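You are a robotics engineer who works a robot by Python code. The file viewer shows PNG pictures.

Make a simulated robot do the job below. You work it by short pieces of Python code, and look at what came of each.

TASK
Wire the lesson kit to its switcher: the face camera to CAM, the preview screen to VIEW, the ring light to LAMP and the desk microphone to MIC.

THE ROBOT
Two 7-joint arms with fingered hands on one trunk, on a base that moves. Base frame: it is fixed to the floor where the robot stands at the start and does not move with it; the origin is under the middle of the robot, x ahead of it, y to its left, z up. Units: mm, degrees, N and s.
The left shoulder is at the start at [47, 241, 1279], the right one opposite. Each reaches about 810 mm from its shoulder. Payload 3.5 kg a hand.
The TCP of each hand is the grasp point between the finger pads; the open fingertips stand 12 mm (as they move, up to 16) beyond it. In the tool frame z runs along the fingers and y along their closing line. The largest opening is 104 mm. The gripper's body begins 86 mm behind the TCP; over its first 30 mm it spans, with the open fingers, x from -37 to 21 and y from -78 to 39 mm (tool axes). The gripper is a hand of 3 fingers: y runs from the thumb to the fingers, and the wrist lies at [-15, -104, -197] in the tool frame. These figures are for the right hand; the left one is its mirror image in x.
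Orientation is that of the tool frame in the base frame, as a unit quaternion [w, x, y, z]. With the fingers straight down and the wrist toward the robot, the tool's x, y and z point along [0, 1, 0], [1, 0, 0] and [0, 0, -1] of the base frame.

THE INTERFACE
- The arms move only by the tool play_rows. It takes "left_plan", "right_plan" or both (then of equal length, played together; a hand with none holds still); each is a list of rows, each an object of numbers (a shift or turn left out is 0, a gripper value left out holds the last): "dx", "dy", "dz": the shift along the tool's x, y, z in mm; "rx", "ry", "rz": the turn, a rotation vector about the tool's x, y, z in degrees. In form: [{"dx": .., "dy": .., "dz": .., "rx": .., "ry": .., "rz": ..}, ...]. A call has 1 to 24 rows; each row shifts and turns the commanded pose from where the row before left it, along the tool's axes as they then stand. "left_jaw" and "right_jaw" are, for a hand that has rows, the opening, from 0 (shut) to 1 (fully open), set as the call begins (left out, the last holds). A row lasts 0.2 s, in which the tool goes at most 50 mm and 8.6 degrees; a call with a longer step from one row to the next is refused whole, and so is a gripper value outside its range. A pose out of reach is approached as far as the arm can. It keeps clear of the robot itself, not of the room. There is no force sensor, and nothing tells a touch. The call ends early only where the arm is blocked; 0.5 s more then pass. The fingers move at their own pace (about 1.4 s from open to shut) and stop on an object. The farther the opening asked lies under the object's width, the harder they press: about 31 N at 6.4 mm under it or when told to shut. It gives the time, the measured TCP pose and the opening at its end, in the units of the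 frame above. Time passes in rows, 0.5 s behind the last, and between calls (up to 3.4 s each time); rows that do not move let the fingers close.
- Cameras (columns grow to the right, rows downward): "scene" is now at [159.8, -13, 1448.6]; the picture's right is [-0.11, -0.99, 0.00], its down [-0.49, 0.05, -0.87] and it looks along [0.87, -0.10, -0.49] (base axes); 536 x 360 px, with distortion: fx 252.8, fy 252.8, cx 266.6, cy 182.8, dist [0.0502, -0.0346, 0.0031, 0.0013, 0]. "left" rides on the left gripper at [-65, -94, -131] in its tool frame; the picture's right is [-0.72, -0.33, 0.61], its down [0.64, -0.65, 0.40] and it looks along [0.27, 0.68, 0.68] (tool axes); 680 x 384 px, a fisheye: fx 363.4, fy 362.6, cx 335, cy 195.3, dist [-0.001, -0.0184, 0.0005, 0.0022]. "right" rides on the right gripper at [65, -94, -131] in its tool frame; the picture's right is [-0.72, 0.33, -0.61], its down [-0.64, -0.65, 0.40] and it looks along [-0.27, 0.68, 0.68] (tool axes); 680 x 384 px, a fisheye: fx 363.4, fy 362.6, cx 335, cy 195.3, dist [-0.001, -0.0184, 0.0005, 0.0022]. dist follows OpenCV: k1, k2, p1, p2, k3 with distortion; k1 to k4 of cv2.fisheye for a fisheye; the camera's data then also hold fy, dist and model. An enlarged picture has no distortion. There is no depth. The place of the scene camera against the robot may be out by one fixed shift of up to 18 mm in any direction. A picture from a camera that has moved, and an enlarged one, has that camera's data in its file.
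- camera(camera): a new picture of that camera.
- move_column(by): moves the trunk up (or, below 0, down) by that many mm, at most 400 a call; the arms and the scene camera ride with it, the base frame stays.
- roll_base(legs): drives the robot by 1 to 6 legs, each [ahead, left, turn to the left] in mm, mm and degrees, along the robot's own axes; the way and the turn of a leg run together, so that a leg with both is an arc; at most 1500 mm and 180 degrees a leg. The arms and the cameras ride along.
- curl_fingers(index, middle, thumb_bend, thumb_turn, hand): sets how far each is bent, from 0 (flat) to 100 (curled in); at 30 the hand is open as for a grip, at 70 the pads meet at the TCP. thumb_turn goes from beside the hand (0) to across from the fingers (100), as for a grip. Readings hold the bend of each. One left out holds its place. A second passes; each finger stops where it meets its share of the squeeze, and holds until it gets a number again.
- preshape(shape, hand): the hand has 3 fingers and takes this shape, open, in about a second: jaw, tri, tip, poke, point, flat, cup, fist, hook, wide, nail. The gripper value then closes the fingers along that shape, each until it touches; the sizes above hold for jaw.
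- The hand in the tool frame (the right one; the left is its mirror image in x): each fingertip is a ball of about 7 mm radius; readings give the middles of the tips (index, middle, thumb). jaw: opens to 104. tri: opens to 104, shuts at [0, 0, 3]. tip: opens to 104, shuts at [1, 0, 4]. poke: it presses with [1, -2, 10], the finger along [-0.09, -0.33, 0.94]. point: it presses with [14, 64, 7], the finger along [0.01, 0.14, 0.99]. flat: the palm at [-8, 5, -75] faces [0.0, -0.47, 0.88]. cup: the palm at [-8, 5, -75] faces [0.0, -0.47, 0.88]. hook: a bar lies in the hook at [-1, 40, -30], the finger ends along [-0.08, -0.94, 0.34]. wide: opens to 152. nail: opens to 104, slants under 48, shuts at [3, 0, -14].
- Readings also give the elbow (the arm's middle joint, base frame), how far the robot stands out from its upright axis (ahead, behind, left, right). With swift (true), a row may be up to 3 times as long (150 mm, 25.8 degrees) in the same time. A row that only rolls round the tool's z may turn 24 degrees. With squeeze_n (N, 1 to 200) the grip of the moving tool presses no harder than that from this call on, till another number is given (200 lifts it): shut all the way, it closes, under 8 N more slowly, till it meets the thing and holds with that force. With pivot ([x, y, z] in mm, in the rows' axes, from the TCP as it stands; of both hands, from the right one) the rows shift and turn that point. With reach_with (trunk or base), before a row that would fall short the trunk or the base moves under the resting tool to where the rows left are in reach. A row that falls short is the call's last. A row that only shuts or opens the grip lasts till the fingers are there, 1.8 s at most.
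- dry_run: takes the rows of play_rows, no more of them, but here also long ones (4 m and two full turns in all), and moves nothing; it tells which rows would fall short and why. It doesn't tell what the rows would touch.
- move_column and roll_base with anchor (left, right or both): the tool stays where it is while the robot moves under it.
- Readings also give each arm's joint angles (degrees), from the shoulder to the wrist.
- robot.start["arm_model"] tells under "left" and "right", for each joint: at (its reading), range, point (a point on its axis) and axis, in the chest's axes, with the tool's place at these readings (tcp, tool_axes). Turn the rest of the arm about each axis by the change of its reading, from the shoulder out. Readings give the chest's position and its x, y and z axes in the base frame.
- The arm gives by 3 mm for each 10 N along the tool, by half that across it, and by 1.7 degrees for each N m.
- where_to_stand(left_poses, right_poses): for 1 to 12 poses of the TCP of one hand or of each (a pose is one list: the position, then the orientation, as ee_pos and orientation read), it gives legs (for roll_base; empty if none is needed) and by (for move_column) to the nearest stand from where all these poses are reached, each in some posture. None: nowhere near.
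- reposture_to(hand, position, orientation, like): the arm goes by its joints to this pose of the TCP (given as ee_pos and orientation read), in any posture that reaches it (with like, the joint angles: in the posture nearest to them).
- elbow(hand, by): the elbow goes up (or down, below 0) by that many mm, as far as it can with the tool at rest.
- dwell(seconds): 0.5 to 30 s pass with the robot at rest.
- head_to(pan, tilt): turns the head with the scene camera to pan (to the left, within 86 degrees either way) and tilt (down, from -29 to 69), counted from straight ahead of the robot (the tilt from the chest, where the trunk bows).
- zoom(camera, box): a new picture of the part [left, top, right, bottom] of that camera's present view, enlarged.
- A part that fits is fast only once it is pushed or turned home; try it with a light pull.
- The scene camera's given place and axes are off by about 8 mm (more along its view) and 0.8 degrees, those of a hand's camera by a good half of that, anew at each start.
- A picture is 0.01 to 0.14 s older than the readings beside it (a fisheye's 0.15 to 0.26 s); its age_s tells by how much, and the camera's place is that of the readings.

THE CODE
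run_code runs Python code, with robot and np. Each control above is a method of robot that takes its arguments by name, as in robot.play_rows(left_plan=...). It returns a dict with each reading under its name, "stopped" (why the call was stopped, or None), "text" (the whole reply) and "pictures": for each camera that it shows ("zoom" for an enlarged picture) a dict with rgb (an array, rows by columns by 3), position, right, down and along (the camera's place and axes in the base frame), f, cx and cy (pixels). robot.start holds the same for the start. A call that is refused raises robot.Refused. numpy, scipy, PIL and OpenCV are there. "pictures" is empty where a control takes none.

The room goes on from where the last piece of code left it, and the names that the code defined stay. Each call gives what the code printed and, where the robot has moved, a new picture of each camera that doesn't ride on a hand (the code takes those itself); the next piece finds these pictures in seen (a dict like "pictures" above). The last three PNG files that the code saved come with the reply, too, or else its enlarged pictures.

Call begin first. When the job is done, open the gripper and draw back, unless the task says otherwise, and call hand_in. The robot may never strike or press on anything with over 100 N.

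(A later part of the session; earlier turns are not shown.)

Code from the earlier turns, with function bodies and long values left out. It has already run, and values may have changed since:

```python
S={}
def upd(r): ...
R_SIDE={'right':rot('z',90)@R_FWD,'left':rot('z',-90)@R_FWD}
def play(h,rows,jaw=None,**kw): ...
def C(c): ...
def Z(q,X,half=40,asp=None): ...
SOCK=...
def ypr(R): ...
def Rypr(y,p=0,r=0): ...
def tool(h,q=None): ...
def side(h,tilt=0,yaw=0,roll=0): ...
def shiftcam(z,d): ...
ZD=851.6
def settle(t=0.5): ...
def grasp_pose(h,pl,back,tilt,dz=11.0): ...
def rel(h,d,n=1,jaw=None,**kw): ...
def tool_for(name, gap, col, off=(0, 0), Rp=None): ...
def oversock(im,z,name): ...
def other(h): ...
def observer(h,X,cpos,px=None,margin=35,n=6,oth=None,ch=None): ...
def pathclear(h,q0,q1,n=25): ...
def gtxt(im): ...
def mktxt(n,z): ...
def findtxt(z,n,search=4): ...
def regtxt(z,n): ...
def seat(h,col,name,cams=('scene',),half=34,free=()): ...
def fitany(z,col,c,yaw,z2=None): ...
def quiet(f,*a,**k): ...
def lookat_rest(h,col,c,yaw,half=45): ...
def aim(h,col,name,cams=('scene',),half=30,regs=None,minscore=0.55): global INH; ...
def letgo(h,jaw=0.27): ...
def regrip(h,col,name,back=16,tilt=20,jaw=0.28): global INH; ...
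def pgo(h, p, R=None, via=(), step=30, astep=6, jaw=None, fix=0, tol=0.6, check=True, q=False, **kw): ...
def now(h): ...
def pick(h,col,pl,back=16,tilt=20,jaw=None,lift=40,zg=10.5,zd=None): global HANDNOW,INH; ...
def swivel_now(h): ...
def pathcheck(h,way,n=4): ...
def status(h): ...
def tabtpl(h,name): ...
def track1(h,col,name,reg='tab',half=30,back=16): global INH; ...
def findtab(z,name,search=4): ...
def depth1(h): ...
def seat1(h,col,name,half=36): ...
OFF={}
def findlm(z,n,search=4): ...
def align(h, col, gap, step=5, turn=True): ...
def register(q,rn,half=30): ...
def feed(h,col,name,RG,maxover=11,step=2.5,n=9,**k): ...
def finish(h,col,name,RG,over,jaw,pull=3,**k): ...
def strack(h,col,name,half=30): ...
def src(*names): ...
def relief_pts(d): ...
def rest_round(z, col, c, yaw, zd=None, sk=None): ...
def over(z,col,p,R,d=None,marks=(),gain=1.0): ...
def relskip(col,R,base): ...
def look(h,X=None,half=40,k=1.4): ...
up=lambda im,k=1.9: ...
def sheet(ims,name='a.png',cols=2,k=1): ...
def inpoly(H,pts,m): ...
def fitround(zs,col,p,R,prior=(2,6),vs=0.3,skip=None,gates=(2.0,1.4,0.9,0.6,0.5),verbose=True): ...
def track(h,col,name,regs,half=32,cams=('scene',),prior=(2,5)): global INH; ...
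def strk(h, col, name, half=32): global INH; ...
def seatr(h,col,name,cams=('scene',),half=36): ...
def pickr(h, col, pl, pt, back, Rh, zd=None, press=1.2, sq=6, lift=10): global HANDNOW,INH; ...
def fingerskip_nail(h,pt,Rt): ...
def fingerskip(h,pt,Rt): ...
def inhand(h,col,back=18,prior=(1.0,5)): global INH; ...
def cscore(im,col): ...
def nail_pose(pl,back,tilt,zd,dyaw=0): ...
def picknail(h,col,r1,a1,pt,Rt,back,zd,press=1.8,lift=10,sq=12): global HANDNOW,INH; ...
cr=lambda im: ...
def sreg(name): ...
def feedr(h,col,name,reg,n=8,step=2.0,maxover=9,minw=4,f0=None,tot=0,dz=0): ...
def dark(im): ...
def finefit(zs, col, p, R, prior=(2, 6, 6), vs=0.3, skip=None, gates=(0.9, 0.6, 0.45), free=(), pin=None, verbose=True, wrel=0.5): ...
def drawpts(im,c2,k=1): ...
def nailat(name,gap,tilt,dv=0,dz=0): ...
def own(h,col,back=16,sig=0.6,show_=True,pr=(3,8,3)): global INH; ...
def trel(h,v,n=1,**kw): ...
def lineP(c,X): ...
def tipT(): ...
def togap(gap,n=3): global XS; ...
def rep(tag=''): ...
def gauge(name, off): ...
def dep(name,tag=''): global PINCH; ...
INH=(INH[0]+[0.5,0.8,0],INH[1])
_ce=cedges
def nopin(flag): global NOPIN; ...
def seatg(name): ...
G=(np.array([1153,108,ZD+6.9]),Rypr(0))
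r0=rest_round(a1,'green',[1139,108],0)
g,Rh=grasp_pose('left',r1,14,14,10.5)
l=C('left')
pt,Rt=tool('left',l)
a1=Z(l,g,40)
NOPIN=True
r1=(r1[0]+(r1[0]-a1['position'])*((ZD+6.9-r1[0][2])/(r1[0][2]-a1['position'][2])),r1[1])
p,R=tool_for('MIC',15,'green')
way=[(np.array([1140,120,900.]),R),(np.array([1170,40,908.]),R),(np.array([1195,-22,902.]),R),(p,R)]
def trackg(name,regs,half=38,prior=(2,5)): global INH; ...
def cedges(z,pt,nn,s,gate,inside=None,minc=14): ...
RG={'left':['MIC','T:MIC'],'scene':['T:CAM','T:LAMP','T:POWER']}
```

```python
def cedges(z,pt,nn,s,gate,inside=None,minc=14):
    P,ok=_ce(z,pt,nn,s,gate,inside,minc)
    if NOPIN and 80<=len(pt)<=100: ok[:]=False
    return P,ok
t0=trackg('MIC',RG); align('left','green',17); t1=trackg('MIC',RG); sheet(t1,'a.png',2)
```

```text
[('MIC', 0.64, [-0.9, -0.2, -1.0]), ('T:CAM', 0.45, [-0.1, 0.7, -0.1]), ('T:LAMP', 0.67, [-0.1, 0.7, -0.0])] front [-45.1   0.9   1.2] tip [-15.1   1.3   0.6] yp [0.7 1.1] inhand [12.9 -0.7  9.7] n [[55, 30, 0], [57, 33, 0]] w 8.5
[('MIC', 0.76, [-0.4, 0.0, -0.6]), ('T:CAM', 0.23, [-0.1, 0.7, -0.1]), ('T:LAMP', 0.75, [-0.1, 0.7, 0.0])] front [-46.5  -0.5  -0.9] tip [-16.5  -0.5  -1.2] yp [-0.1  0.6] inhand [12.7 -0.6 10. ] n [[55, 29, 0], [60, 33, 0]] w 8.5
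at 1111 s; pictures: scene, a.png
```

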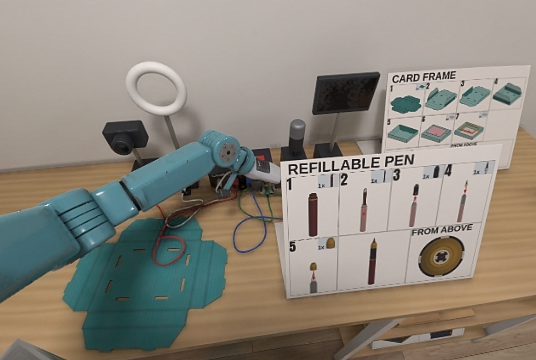

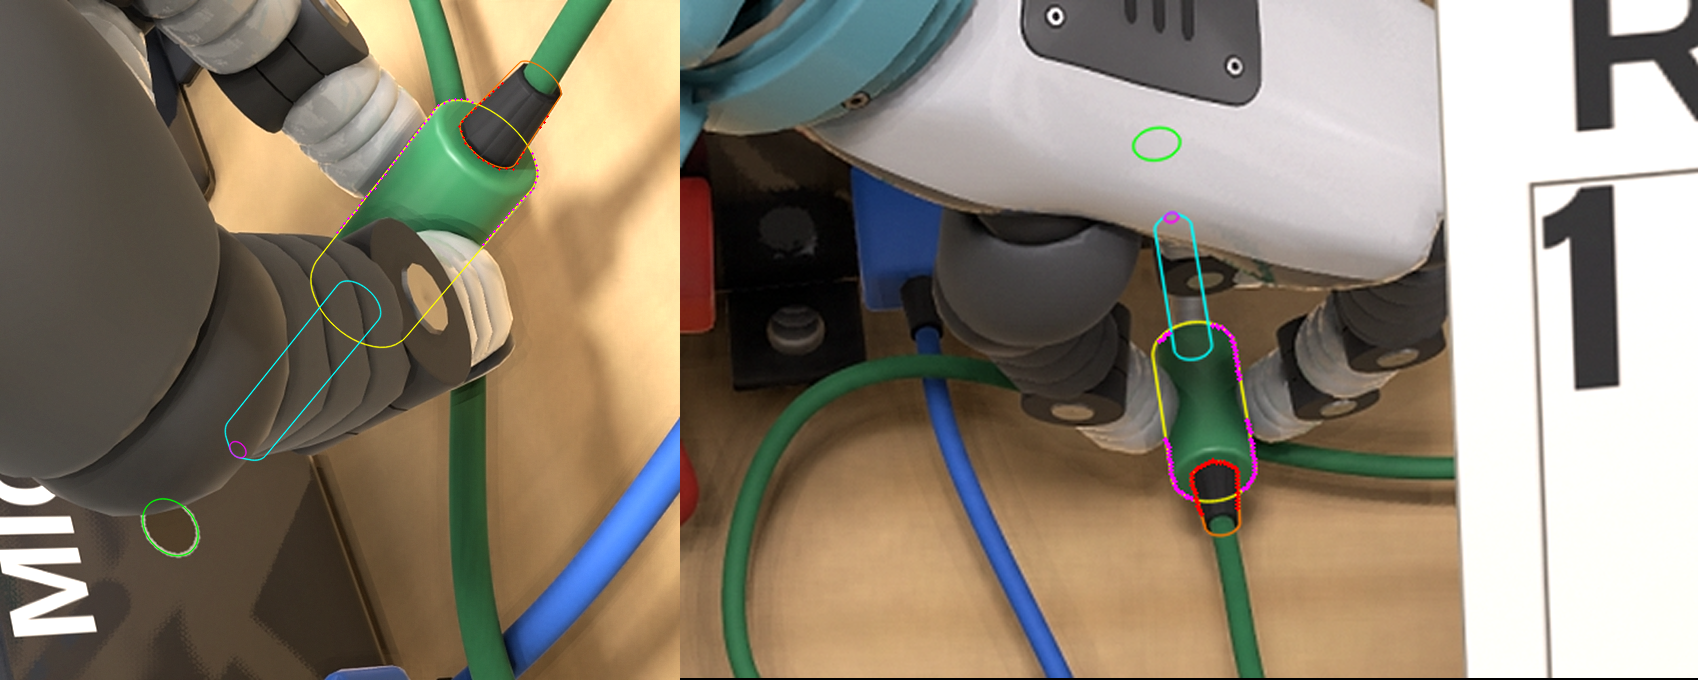

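```python
def strg(name,tag='',half=38):
    global INH
    h='left'; col='green'; l=C(h); pt,Rt=tool(h,l); p0=pt+Rt@INH[0]-OFF[h]; R0=Rt@INH[1]; X=p0+R0[:,0]*0
    q=C('scene')
    for rn in('T:LAMP','T:POWER'):
        off,mx,ok=register(q,rn)
        if ok: OFF['scene']=off; break
    z=shiftcam(Z(q,X,half),-OFF['scene']); zl=shiftcam(Z(l,X,half),-OFF[h])
    a,b=fitround([z,zl],col,p0,R0,prior=(2,4),vs=1.2,skip=fingerskip(h,pt-OFF[h],Rt),verbose=False,gates=(3,2,1.2)); vs=fitround.views
    a,b=finefit(vs,col,a,b,vs=1.2,verbose=False); vs=finefit.views
    sh=vs[1]['position']-zl['position']; inh=Rt.T@(a-sh+OFF[h]-pt); r=a-z['position']; r/=np.linalg.norm(r); f=a-SOCK[name]; f0=f-r*f[2]/r[2]; ft=np.array(S[h+'_fingertips'])
    strk.front=f0; strk.raw=f; strk.yp=ypr(b)[:2]; strk.inh=inh; INH=((INH[0]+inh)/2,Rt.T@b)
    print(tag,'front',f0.round(1),'raw',f.round(1),'yp',ypr(b)[:2].round(1),'inhand',inh.round(1),'tool',(now(h)[0]-SOCK[name]).round(1),ft[0],ft[2],'w',S[h+'_width'])
    return [over(vs[1],col,a,b,gain=1.2),up(oversock(over(vs[0],col,a,b,gain=1.3),vs[0],name))]
rel('left',[13.5,0.4,1.1],n=5); settle(); t_=strg('MIC','mouth')
for k in range(4):
    rel('left',[2.5,0,0],n=2); settle(); t_=strg('MIC',k)
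    if S['left_width']<5 or abs(strk.yp[1])>5 or abs(strk.yp[0])>4: break
sheet(t_,'a.png',2)
```

```text
mouth front [-32.3  -0.7   0. ] raw [-31.8  -0.7  -0.6] yp [-3.1  1.2] inhand [13.1  0.1 11.2] tool [-48.3   0.1   6.4] [-1.1 11.5  3.7] [ -0.2 -13.    2.5] w 7.3
0 front [-30.   -0.7   0. ] raw [-28.5  -0.9  -1.7] yp [-3.1  1.1] inhand [13.2  0.3 11.3] tool [-44.9   0.3   6.7] [-1.1 11.5  3.7] [ -0.2 -13.    2.5] w 7.3
1 front [-27.7  -0.6   0. ] raw [-27.4  -0.6  -0.3] yp [-2.1  1.1] inhand [13.1 -0.2 11.1] tool [-44.   -0.9   6.4] [-1.1 11.5  3.7] [ -0.2 -13.    2.5] w 7.3
2 front [-24.6  -0.3   0. ] raw [-25.4  -0.2   0.9] yp [-0.5  1.7] inhand [12.9 -0.6 11.3] tool [-41.5   0.    8.2] [-1.1 11.5  3.7] [ -0.2 -13.    2.5] w 7.3
3 front [-22.   -0.2   0. ] raw [-22.2  -0.2   0.2] yp [-0.6  1.4] inhand [12.7 -1.  10.7] tool [-37.6  -0.8   7.4] [-1.1 11.5  3.7] [ -0.2 -13.    2.5] w 7.3
at 1118 s; pictures: scene, a.png
```

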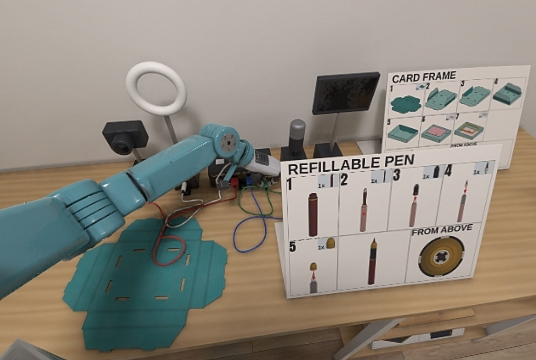

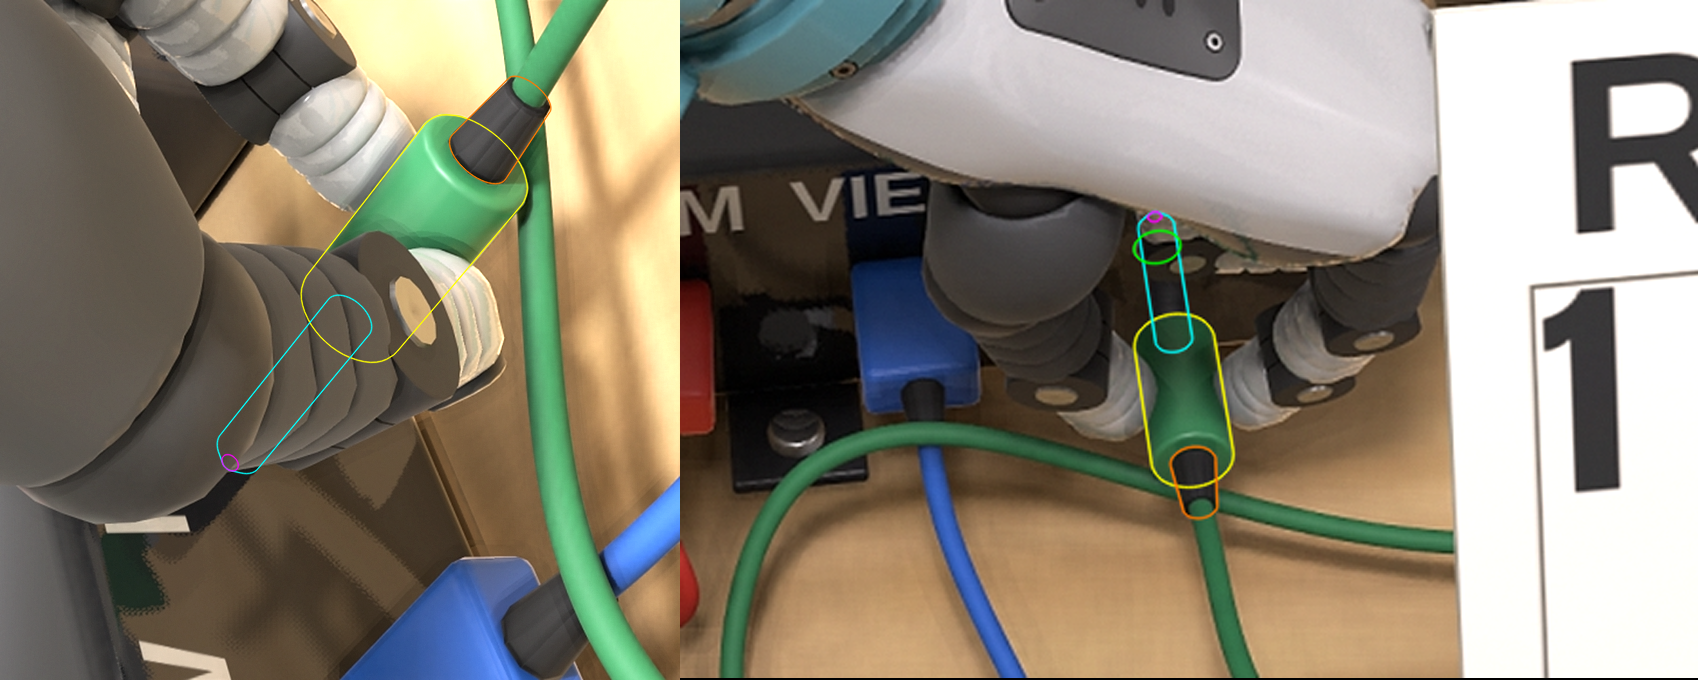

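```python
for k in range(3):
    rel('left',[2.0,0.1,-0.1],n=2); settle(); t_=strg('MIC',k)
    if S['left_width']<5: break
play('left',[dict(dx=0)],jaw=0.2); settle(); t_=strg('MIC','open'); sheet(t_,'a.png',2)
```

```text
0 front [-19.7  -0.2  -0. ] raw [-19.5  -0.2  -0.2] yp [-0.3  0.9] inhand [12.9 -0.8 11. ] tool [-35.8  -0.6   6.7] [-1.1 11.5  3.7] [ -0.2 -13.    2.5] w 7.3
1 front [-18.8   0.3   0. ] raw [-18.4   0.2  -0.5] yp [-1.   0.6] inhand [12.7 -0.5 11. ] tool [-34.4  -0.5   7.1] [-1.1 11.5  3.7] [ -0.4 -12.6   3.3] w 7.3
2 front [-17.9   0.3   0. ] raw [-17.7   0.3  -0.2] yp [-0.9  0.7] inhand [12.4 -0.4 11.4] tool [-33.6  -0.4   7.1] [-0.2  9.9  3.8] [ -0.4 -12.6   3.3] w 7.0
open front [-18.3   0.5  -0. ] raw [-16.8   0.3  -1.6] yp [-1.  -0.8] inhand [11.4 -0.8 10.9] tool [-31.6  -0.3   6.4] [ 0.2 16.7  4.2] [  0.3 -19.7   2.4] w 18.6
at 1123 s; pictures: scene, a.png
```

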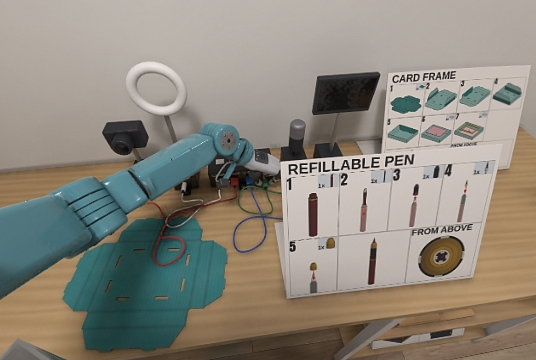

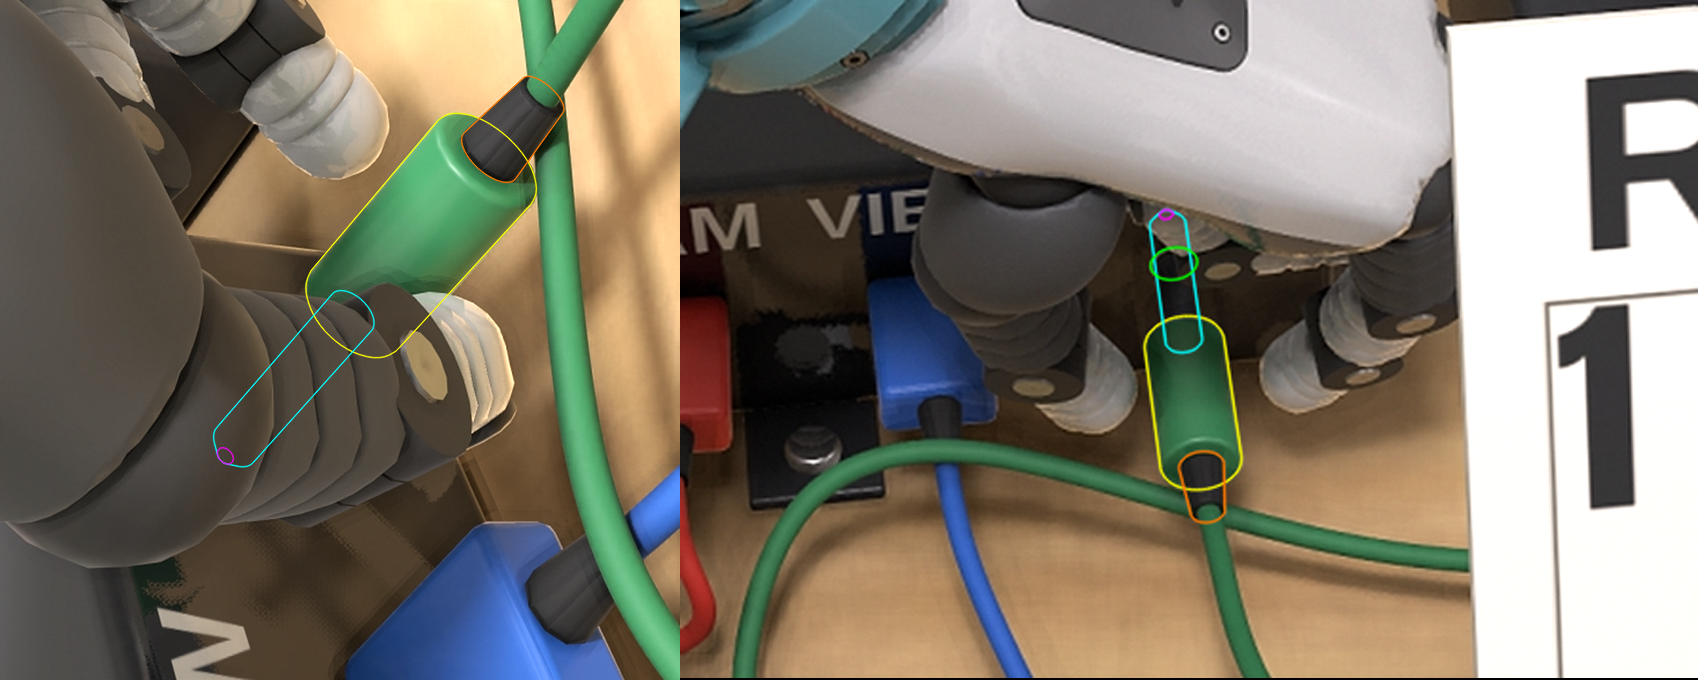

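```python
mv=np.array([-7.9,-0.5,4.4]); trel('left',mv,4); settle(); INH=(strk.inh-mv,INH[1]); t_=strg('MIC','regrip'); print('pinch',strk.inh-20.5*INH[1][:,0])
play('left',[dict(dx=0)],jaw=0.0,squeeze_n=7); settle(1); play('left',[dict(dx=0)]*3,jaw=0.0,squeeze_n=24); settle(1); t0=strg('MIC','gripped'); f0=strk.front[0]; tot=0; ovp=0
for k in range(5):
    rel('left',[2.5,0.4 if k<4 else 0,0],n=2); tot+=2.5; settle(); t_=strg('MIC',k); ov=tot-(strk.front[0]-f0); print('   over',round(ov,1))
    if S['left_width']<6 or ov>11: break
status('left'); sheet(t0+t_,'a.png',2)
```

```text
regrip front [-18.3   0.7   0. ] raw [-17.    0.5  -1.4] yp [-0.7 -0.7] inhand [19.6  0.6  7.3] tool [-38.9   1.5   0.8] [ 0.2 16.7  4.2] [ -0.2 -17.5   3.5] w 18.6
pinch [-0.28  0.67  2.18]
gripped front [-18.   -0.1   0. ] raw [-17.6  -0.1  -0.4] yp [-0.5  0.6] inhand [19.6  1.   6.7] tool [-39.2   1.3   0.9] [-1.7 10.   5.1] [ -0.2 -11.1   2.7] w 2.2
0 front [-17.5   0.   -0. ] raw [-17.1  -0.   -0.5] yp [-0.4  0.1] inhand [19.2  0.8  6.3] tool [-37.5   1.3   0.6] [-1.7 10.   5.1] [ -0.2 -11.1   2.7] w 2.2
   over 2.1
clear [(47, 'switcher', 'palm'), (62, 'micbox', 'palm'), (64, 'mic', 'palm'), (75, 'ring', 'wrist')] swivel 130
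at 1130 s; pictures: scene, a.png
```

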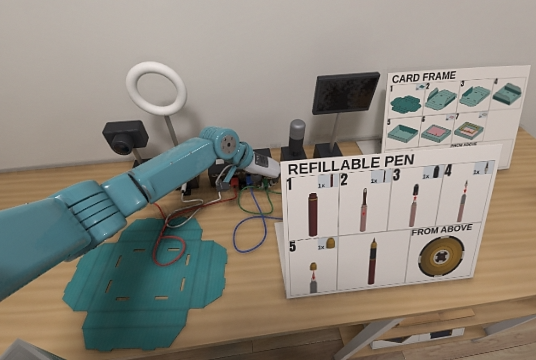

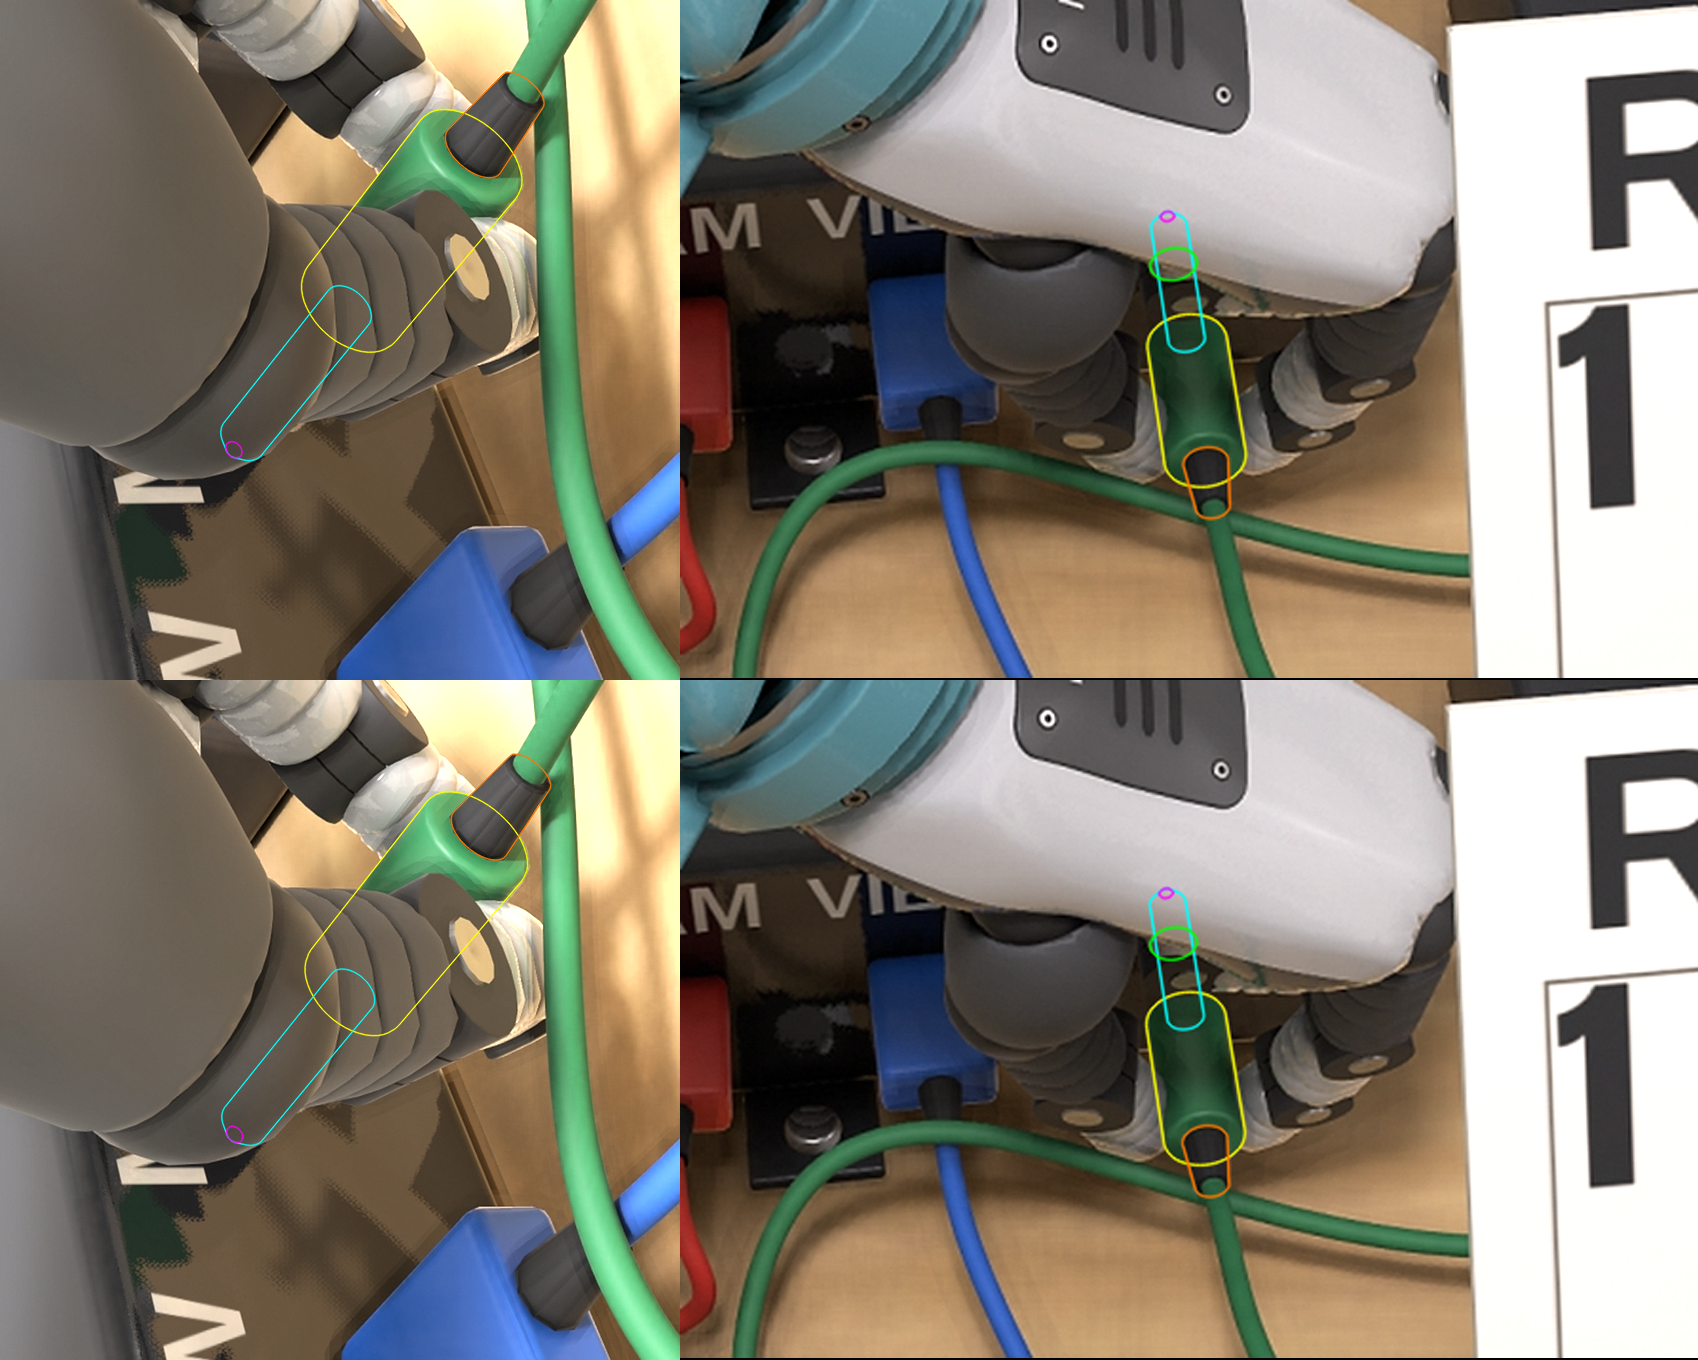

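```python
gapf=lambda: S['left_fingertips'][0][1]-S['left_fingertips'][2][1]
ovp=2.1; side_=0.4
for k in range(11):
    ds=np.clip(0.3*ovp-side_,-0.5,0.8); side_+=ds
    rel('left',[2.5,ds,0],n=2); tot+=2.5; settle(); t_=strg('MIC',k); ovp=tot-(strk.front[0]-f0); print('   over',round(ovp,1),'side',round(side_,1))
    if gapf()<18 or ovp>13 or strk.front[0]>-0.6 or strk.inh[0]<13: break
status('left'); sheet(t_,'a.png',2)
```

```text
0 front [-14.5  -0.1   0. ] raw [-14.2  -0.2  -0.3] yp [0.  0.7] inhand [19.2  0.8  6.6] tool [-35.5   1.5   1.1] [-1.7 10.   5.1] [ -0.2 -11.1   2.7] w 2.2
   over 1.5 side 0.6
1 front [-12.1   0.1   0. ] raw [-12.3   0.1   0.2] yp [-0.2  0.4] inhand [19.4  0.8  6.3] tool [-32.7   1.    1.1] [-1.7 10.   5.1] [ -0.2 -11.1   2.7] w 2.2
   over 1.6 side 0.4
2 front [-10.9   0.    0. ] raw [-9.9 -0.1 -1.1] yp [0.2 0.2] inhand [19.2  0.6  6.2] tool [-31.6   0.6  -0.3] [-0.6  8.3  5.1] [ -0.2 -11.1   2.7] w 2.2
   over 3.0 side 0.5
3 front [-10.3  -0.    0. ] raw [-9.8 -0.1 -0.5] yp [ 0.2 -0.5] inhand [18.9  0.5  5.9] tool [-29.1   0.2   0.6] [-0.6  8.3  5.1] [ -0.2 -11.1   2.7] w 2.2
   over 4.8 side 0.9
4 front [-9.9  0.2  0. ] raw [-9.2  0.1 -0.7] yp [-0.3 -0.5] inhand [18.8  0.7  5.8] tool [-28.7   0.4   0.1] [-0.6  8.3  5.1] [ -0.2 -11.1   2.7] w 2.2
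   over 6.9 side 1.4
5 front [-6.4  0.3  0. ] raw [-5.4  0.1 -1. ] yp [-0.6 -0.2] inhand [18.5  0.9  5.8] tool [-25.1   1.6   0.2] [-2.3 10.4  4.9] [ -0.8 -10.9   2.8] w 2.0
   over 5.9 side 2.1
6 front [-4.3  0.1  0. ] raw [-4.3  0.1  0.1] yp [-0.3 -0.4] inhand [17.9  1.   5.2] tool [-22.8   1.   -0.2] [-2.2  9.   4.6] [ -0.8 -10.9   2.8] w 1.9
   over 6.3 side 1.8
7 front [-2.5  0.1  0. ] raw [-1.9  0.1 -0.6] yp [-0.4 -0.4] inhand [17.7  0.9  4.4] tool [-21.4   1.2  -1.3] [-2.3 10.3  5.4] [ -0.8 -10.9   2.8] w 2.0
   over 7.0 side 1.9
8 front [-0.3  0.1  0. ] raw [-0.8  0.2  0.6] yp [-0.4 -0. ] inhand [17.4  0.7  4.3] tool [-18.3   1.8  -0.2] [-2.3 10.3  5.4] [ -0.8 -10.9   2.8] w 2.0
   over 7.3 side 2.1
clear [(35, 'switcher', 'palm'), (50, 'mic', 'palm'), (52, 'micbox', 'palm'), (58, 'ring', 'wrist')] swivel 132
at 1141 s; pictures: scene, a.png
```

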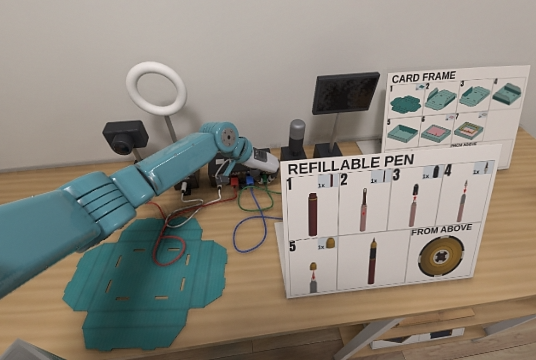

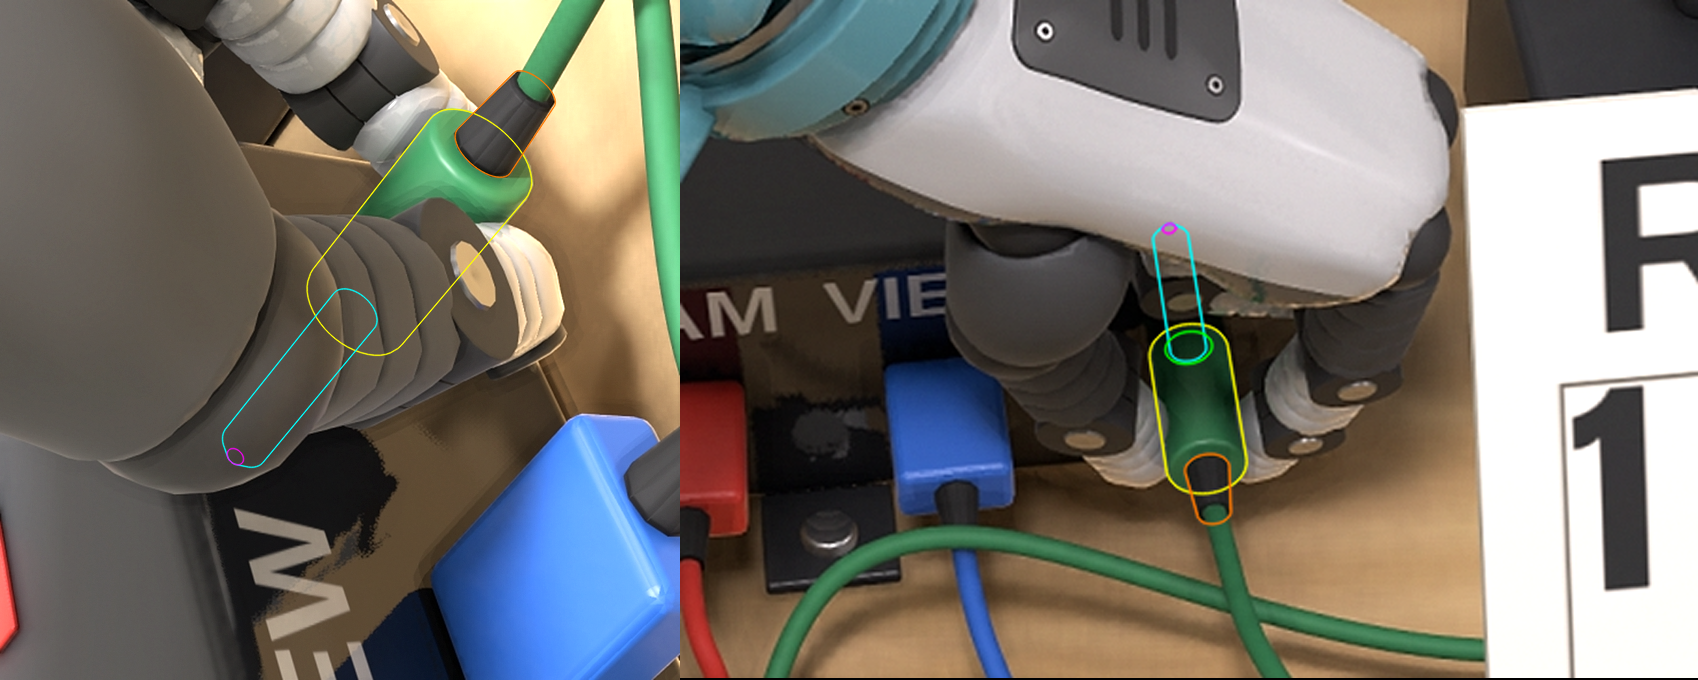

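```python
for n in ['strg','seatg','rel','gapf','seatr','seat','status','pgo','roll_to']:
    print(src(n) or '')
status()
print(now('left'))
print(SOCK['MIC'])
```

```text
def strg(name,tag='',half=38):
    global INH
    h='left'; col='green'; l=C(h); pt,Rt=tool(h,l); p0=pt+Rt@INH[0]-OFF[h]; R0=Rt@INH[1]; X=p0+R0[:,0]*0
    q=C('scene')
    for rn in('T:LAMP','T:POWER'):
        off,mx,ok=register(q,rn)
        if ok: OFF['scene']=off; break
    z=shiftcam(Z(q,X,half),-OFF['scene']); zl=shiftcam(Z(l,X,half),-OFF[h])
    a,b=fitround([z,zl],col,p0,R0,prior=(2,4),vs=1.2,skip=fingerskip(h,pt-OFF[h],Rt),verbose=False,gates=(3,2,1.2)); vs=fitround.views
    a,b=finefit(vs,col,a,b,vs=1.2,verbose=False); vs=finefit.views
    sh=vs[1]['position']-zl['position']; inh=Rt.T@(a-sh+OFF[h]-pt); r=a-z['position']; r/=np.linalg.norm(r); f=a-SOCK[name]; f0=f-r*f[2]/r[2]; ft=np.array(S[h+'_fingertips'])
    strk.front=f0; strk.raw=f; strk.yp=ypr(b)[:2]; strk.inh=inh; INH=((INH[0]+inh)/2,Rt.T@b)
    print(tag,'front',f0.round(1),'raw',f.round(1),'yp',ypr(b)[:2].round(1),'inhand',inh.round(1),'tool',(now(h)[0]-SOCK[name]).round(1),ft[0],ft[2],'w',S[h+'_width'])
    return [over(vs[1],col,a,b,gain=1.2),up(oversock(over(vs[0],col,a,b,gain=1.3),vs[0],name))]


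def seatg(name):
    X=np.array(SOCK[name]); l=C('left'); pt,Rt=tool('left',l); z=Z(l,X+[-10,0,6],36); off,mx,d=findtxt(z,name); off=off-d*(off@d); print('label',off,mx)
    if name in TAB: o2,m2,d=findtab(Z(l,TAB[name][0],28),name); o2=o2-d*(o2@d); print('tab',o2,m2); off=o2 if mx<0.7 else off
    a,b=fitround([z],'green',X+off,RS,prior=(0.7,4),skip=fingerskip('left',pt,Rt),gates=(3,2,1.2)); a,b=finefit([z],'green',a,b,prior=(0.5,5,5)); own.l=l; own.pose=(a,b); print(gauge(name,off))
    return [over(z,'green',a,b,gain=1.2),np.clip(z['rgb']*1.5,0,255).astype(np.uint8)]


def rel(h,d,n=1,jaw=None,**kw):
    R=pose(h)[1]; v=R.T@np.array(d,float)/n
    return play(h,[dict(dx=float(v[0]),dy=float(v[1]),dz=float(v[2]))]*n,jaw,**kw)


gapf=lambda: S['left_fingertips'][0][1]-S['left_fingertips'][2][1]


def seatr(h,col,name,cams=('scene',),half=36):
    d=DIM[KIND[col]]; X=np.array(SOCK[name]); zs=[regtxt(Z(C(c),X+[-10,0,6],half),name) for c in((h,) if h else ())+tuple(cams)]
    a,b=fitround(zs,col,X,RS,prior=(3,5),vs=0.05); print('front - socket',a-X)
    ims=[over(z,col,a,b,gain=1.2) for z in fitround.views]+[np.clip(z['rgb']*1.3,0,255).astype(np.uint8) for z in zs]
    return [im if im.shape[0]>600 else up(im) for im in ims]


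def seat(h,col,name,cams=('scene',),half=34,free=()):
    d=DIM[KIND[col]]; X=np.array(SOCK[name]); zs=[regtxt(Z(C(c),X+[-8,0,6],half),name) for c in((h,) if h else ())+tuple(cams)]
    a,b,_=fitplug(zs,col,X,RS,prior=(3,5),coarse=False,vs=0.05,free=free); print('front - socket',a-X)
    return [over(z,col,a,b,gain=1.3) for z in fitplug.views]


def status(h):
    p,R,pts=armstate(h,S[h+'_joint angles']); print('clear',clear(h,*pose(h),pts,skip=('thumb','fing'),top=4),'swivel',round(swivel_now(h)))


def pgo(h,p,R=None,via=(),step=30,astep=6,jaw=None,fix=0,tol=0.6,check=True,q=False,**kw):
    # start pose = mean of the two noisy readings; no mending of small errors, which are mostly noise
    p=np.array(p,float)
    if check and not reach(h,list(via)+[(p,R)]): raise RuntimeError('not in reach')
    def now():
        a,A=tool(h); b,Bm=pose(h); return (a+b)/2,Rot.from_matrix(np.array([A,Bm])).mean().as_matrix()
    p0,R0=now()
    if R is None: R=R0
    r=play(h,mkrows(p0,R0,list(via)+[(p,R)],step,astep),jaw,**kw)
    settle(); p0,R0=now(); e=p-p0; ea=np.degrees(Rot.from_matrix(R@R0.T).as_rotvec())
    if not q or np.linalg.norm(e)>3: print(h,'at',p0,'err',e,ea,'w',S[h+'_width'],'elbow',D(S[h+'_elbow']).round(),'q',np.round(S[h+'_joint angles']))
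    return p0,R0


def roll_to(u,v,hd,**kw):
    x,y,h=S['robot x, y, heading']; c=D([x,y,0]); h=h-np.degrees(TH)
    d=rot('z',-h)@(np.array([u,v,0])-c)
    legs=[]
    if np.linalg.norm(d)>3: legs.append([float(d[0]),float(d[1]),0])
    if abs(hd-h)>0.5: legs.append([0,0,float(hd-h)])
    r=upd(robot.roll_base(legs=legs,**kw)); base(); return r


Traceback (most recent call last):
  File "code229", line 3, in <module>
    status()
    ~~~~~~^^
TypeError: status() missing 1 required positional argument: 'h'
at 1141 s; pictures: none, as the robot has not moved
```

```python
status('left')
print(now('left')[0]-SOCK['MIC'], gapf())
ims=strg('MIC','before'); sheet(ims,'a.png',2)
```

```text
clear [(35, 'switcher', 'palm'), (50, 'mic', 'palm'), (52, 'micbox', 'palm'), (58, 'ring', 'wrist')] swivel 132
[-18.27   1.77  -0.19] 21.200000000000003
before front [-0.3  0.1  0. ] raw [-0.8  0.2  0.6] yp [-0.4  0. ] inhand [17.4  0.8  4.4] tool [-18.3   1.8  -0.2] [-2.3 10.3  5.4] [ -0.8 -10.9   2.8] w 2.0
at 1141 s; pictures: a.png
```

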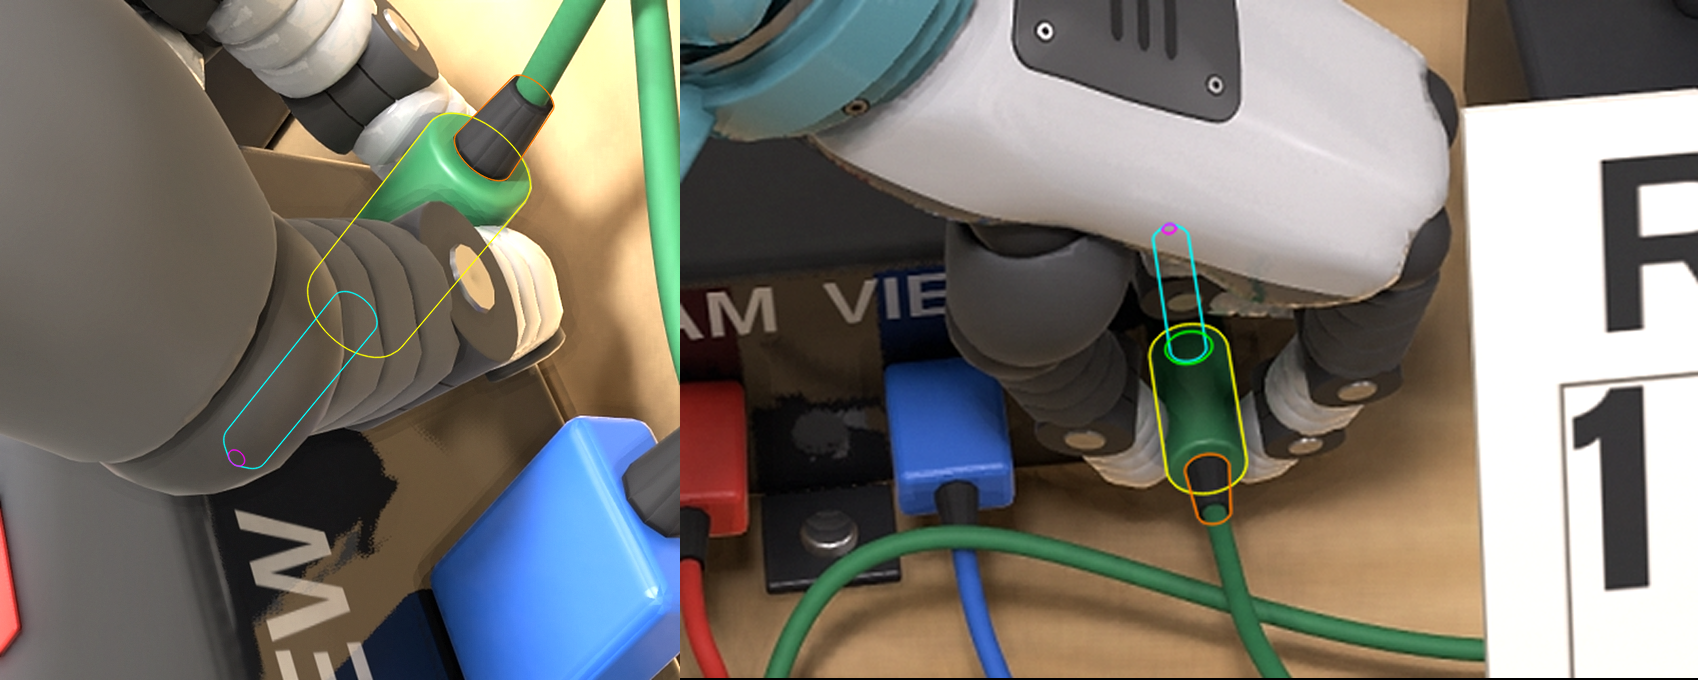

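```python
rel('left',[3,0.3,0]); settle()
ims=strg('MIC','+3'); sheet(ims,'a.png',2)
```

```text
+3 front [0.8 0.1 0. ] raw [0.4 0.1 0.4] yp [-0.3 -0.4] inhand [17.   0.4  3.7] tool [-16.7   1.9  -0.2] [-2.3 10.3  5.4] [ -0.8 -10.9   2.8] w 2.0
at 1142 s; pictures: scene, a.png
```

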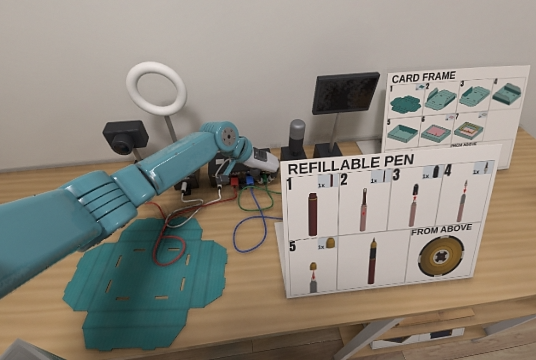

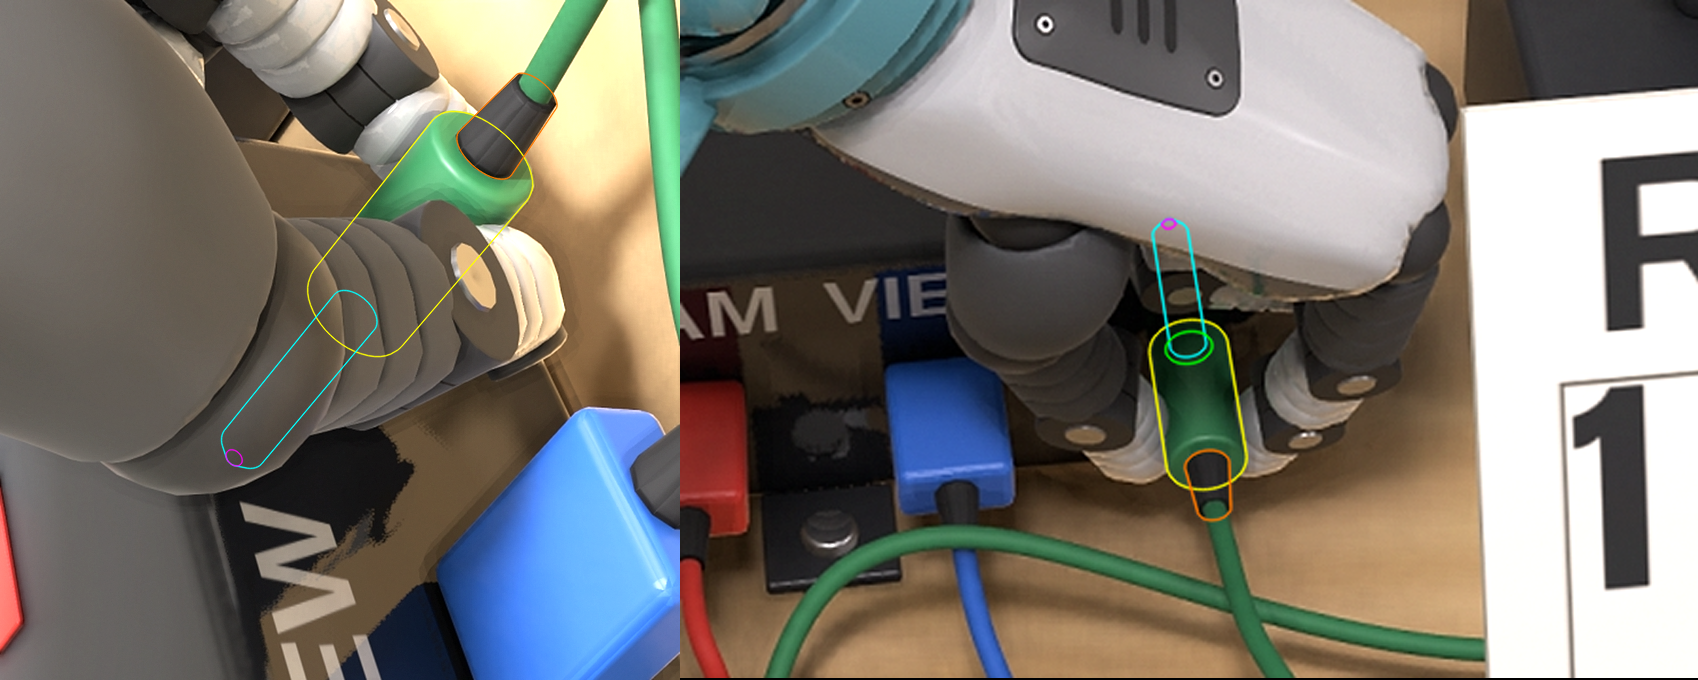

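```python
rel('left',[2.5,0.2,0]); settle()
ims=strg('MIC','+5.5'); sheet(ims,'a.png',2)
```

```text
+5.5 front [ 0.8  0.3 -0. ] raw [-0.   0.3  0.8] yp [-0.  -0.3] inhand [16.  -0.2  3.3] tool [-17.    1.6  -0.1] [-2.3 10.3  5.4] [ -1.9 -10.4   2.6] w 2.0
at 1143 s; pictures: scene, a.png
```

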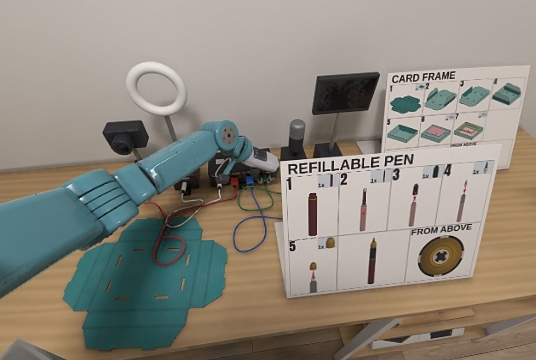

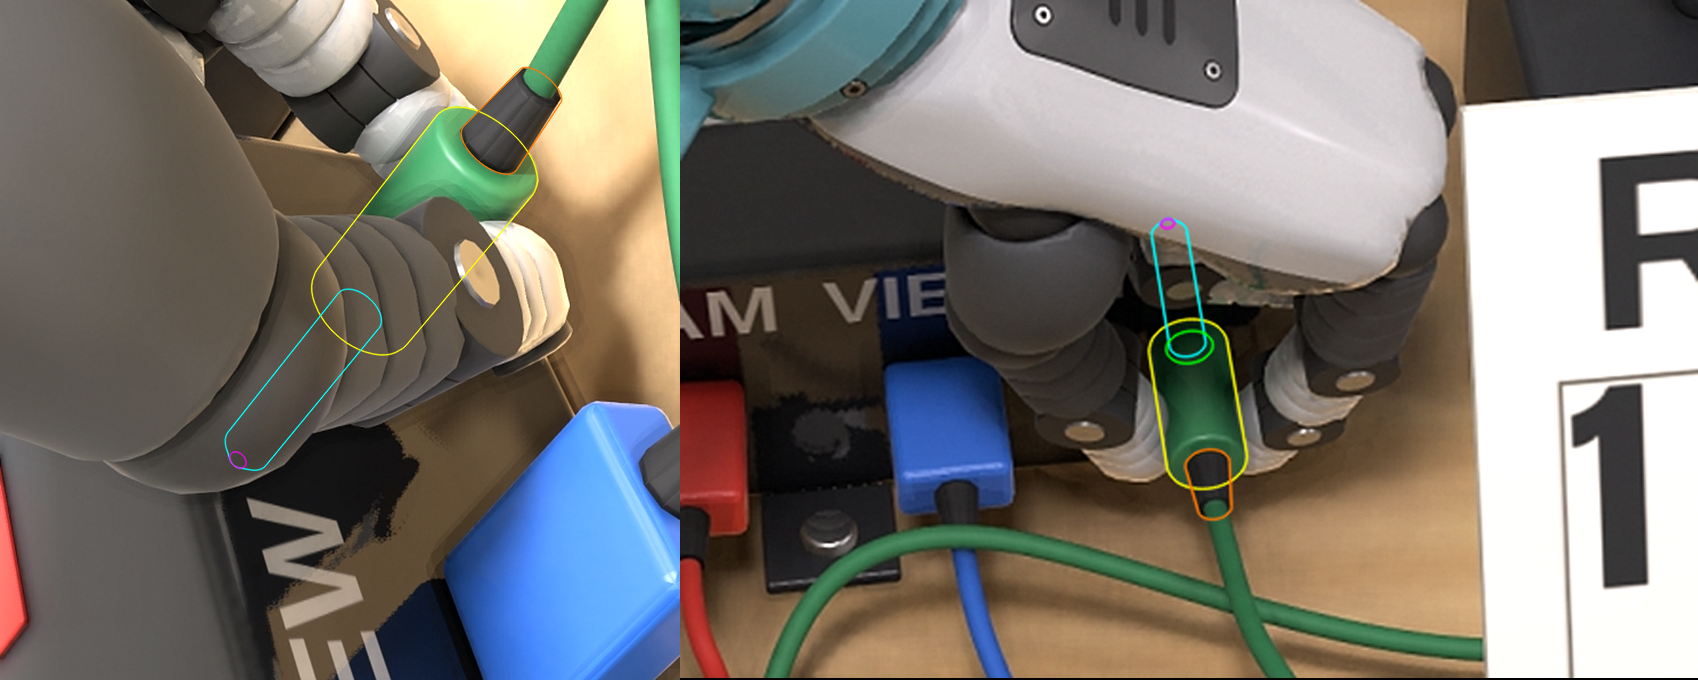

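```python
rel('left',[-10.3,-2.5,0],n=3); settle()
ims=strg('MIC','neutral')
rel('left',[-3,0,0],n=2); settle()
ims2=strg('MIC','pull'); sheet([ims[1],ims2[1]],'a.png',2)
```

```text
neutral front [1.  0.3 0. ] raw [-0.5  0.5  1.6] yp [0.1 0.5] inhand [18.1 -0.3  3.8] tool [-18.7   0.8  -0.2] [-2.4  9.4  4.7] [  0.  -11.2   3. ] w 2.7
pull front [1.1 0.2 0. ] raw [0.5 0.3 0.6] yp [0.  0.8] inhand [18.6 -0.5  3.8] tool [-18.9   0.1  -0.8] [-0.2  8.2  4.6] [  0.  -11.2   3. ] w 2.6
at 1146 s; pictures: scene, a.png
```

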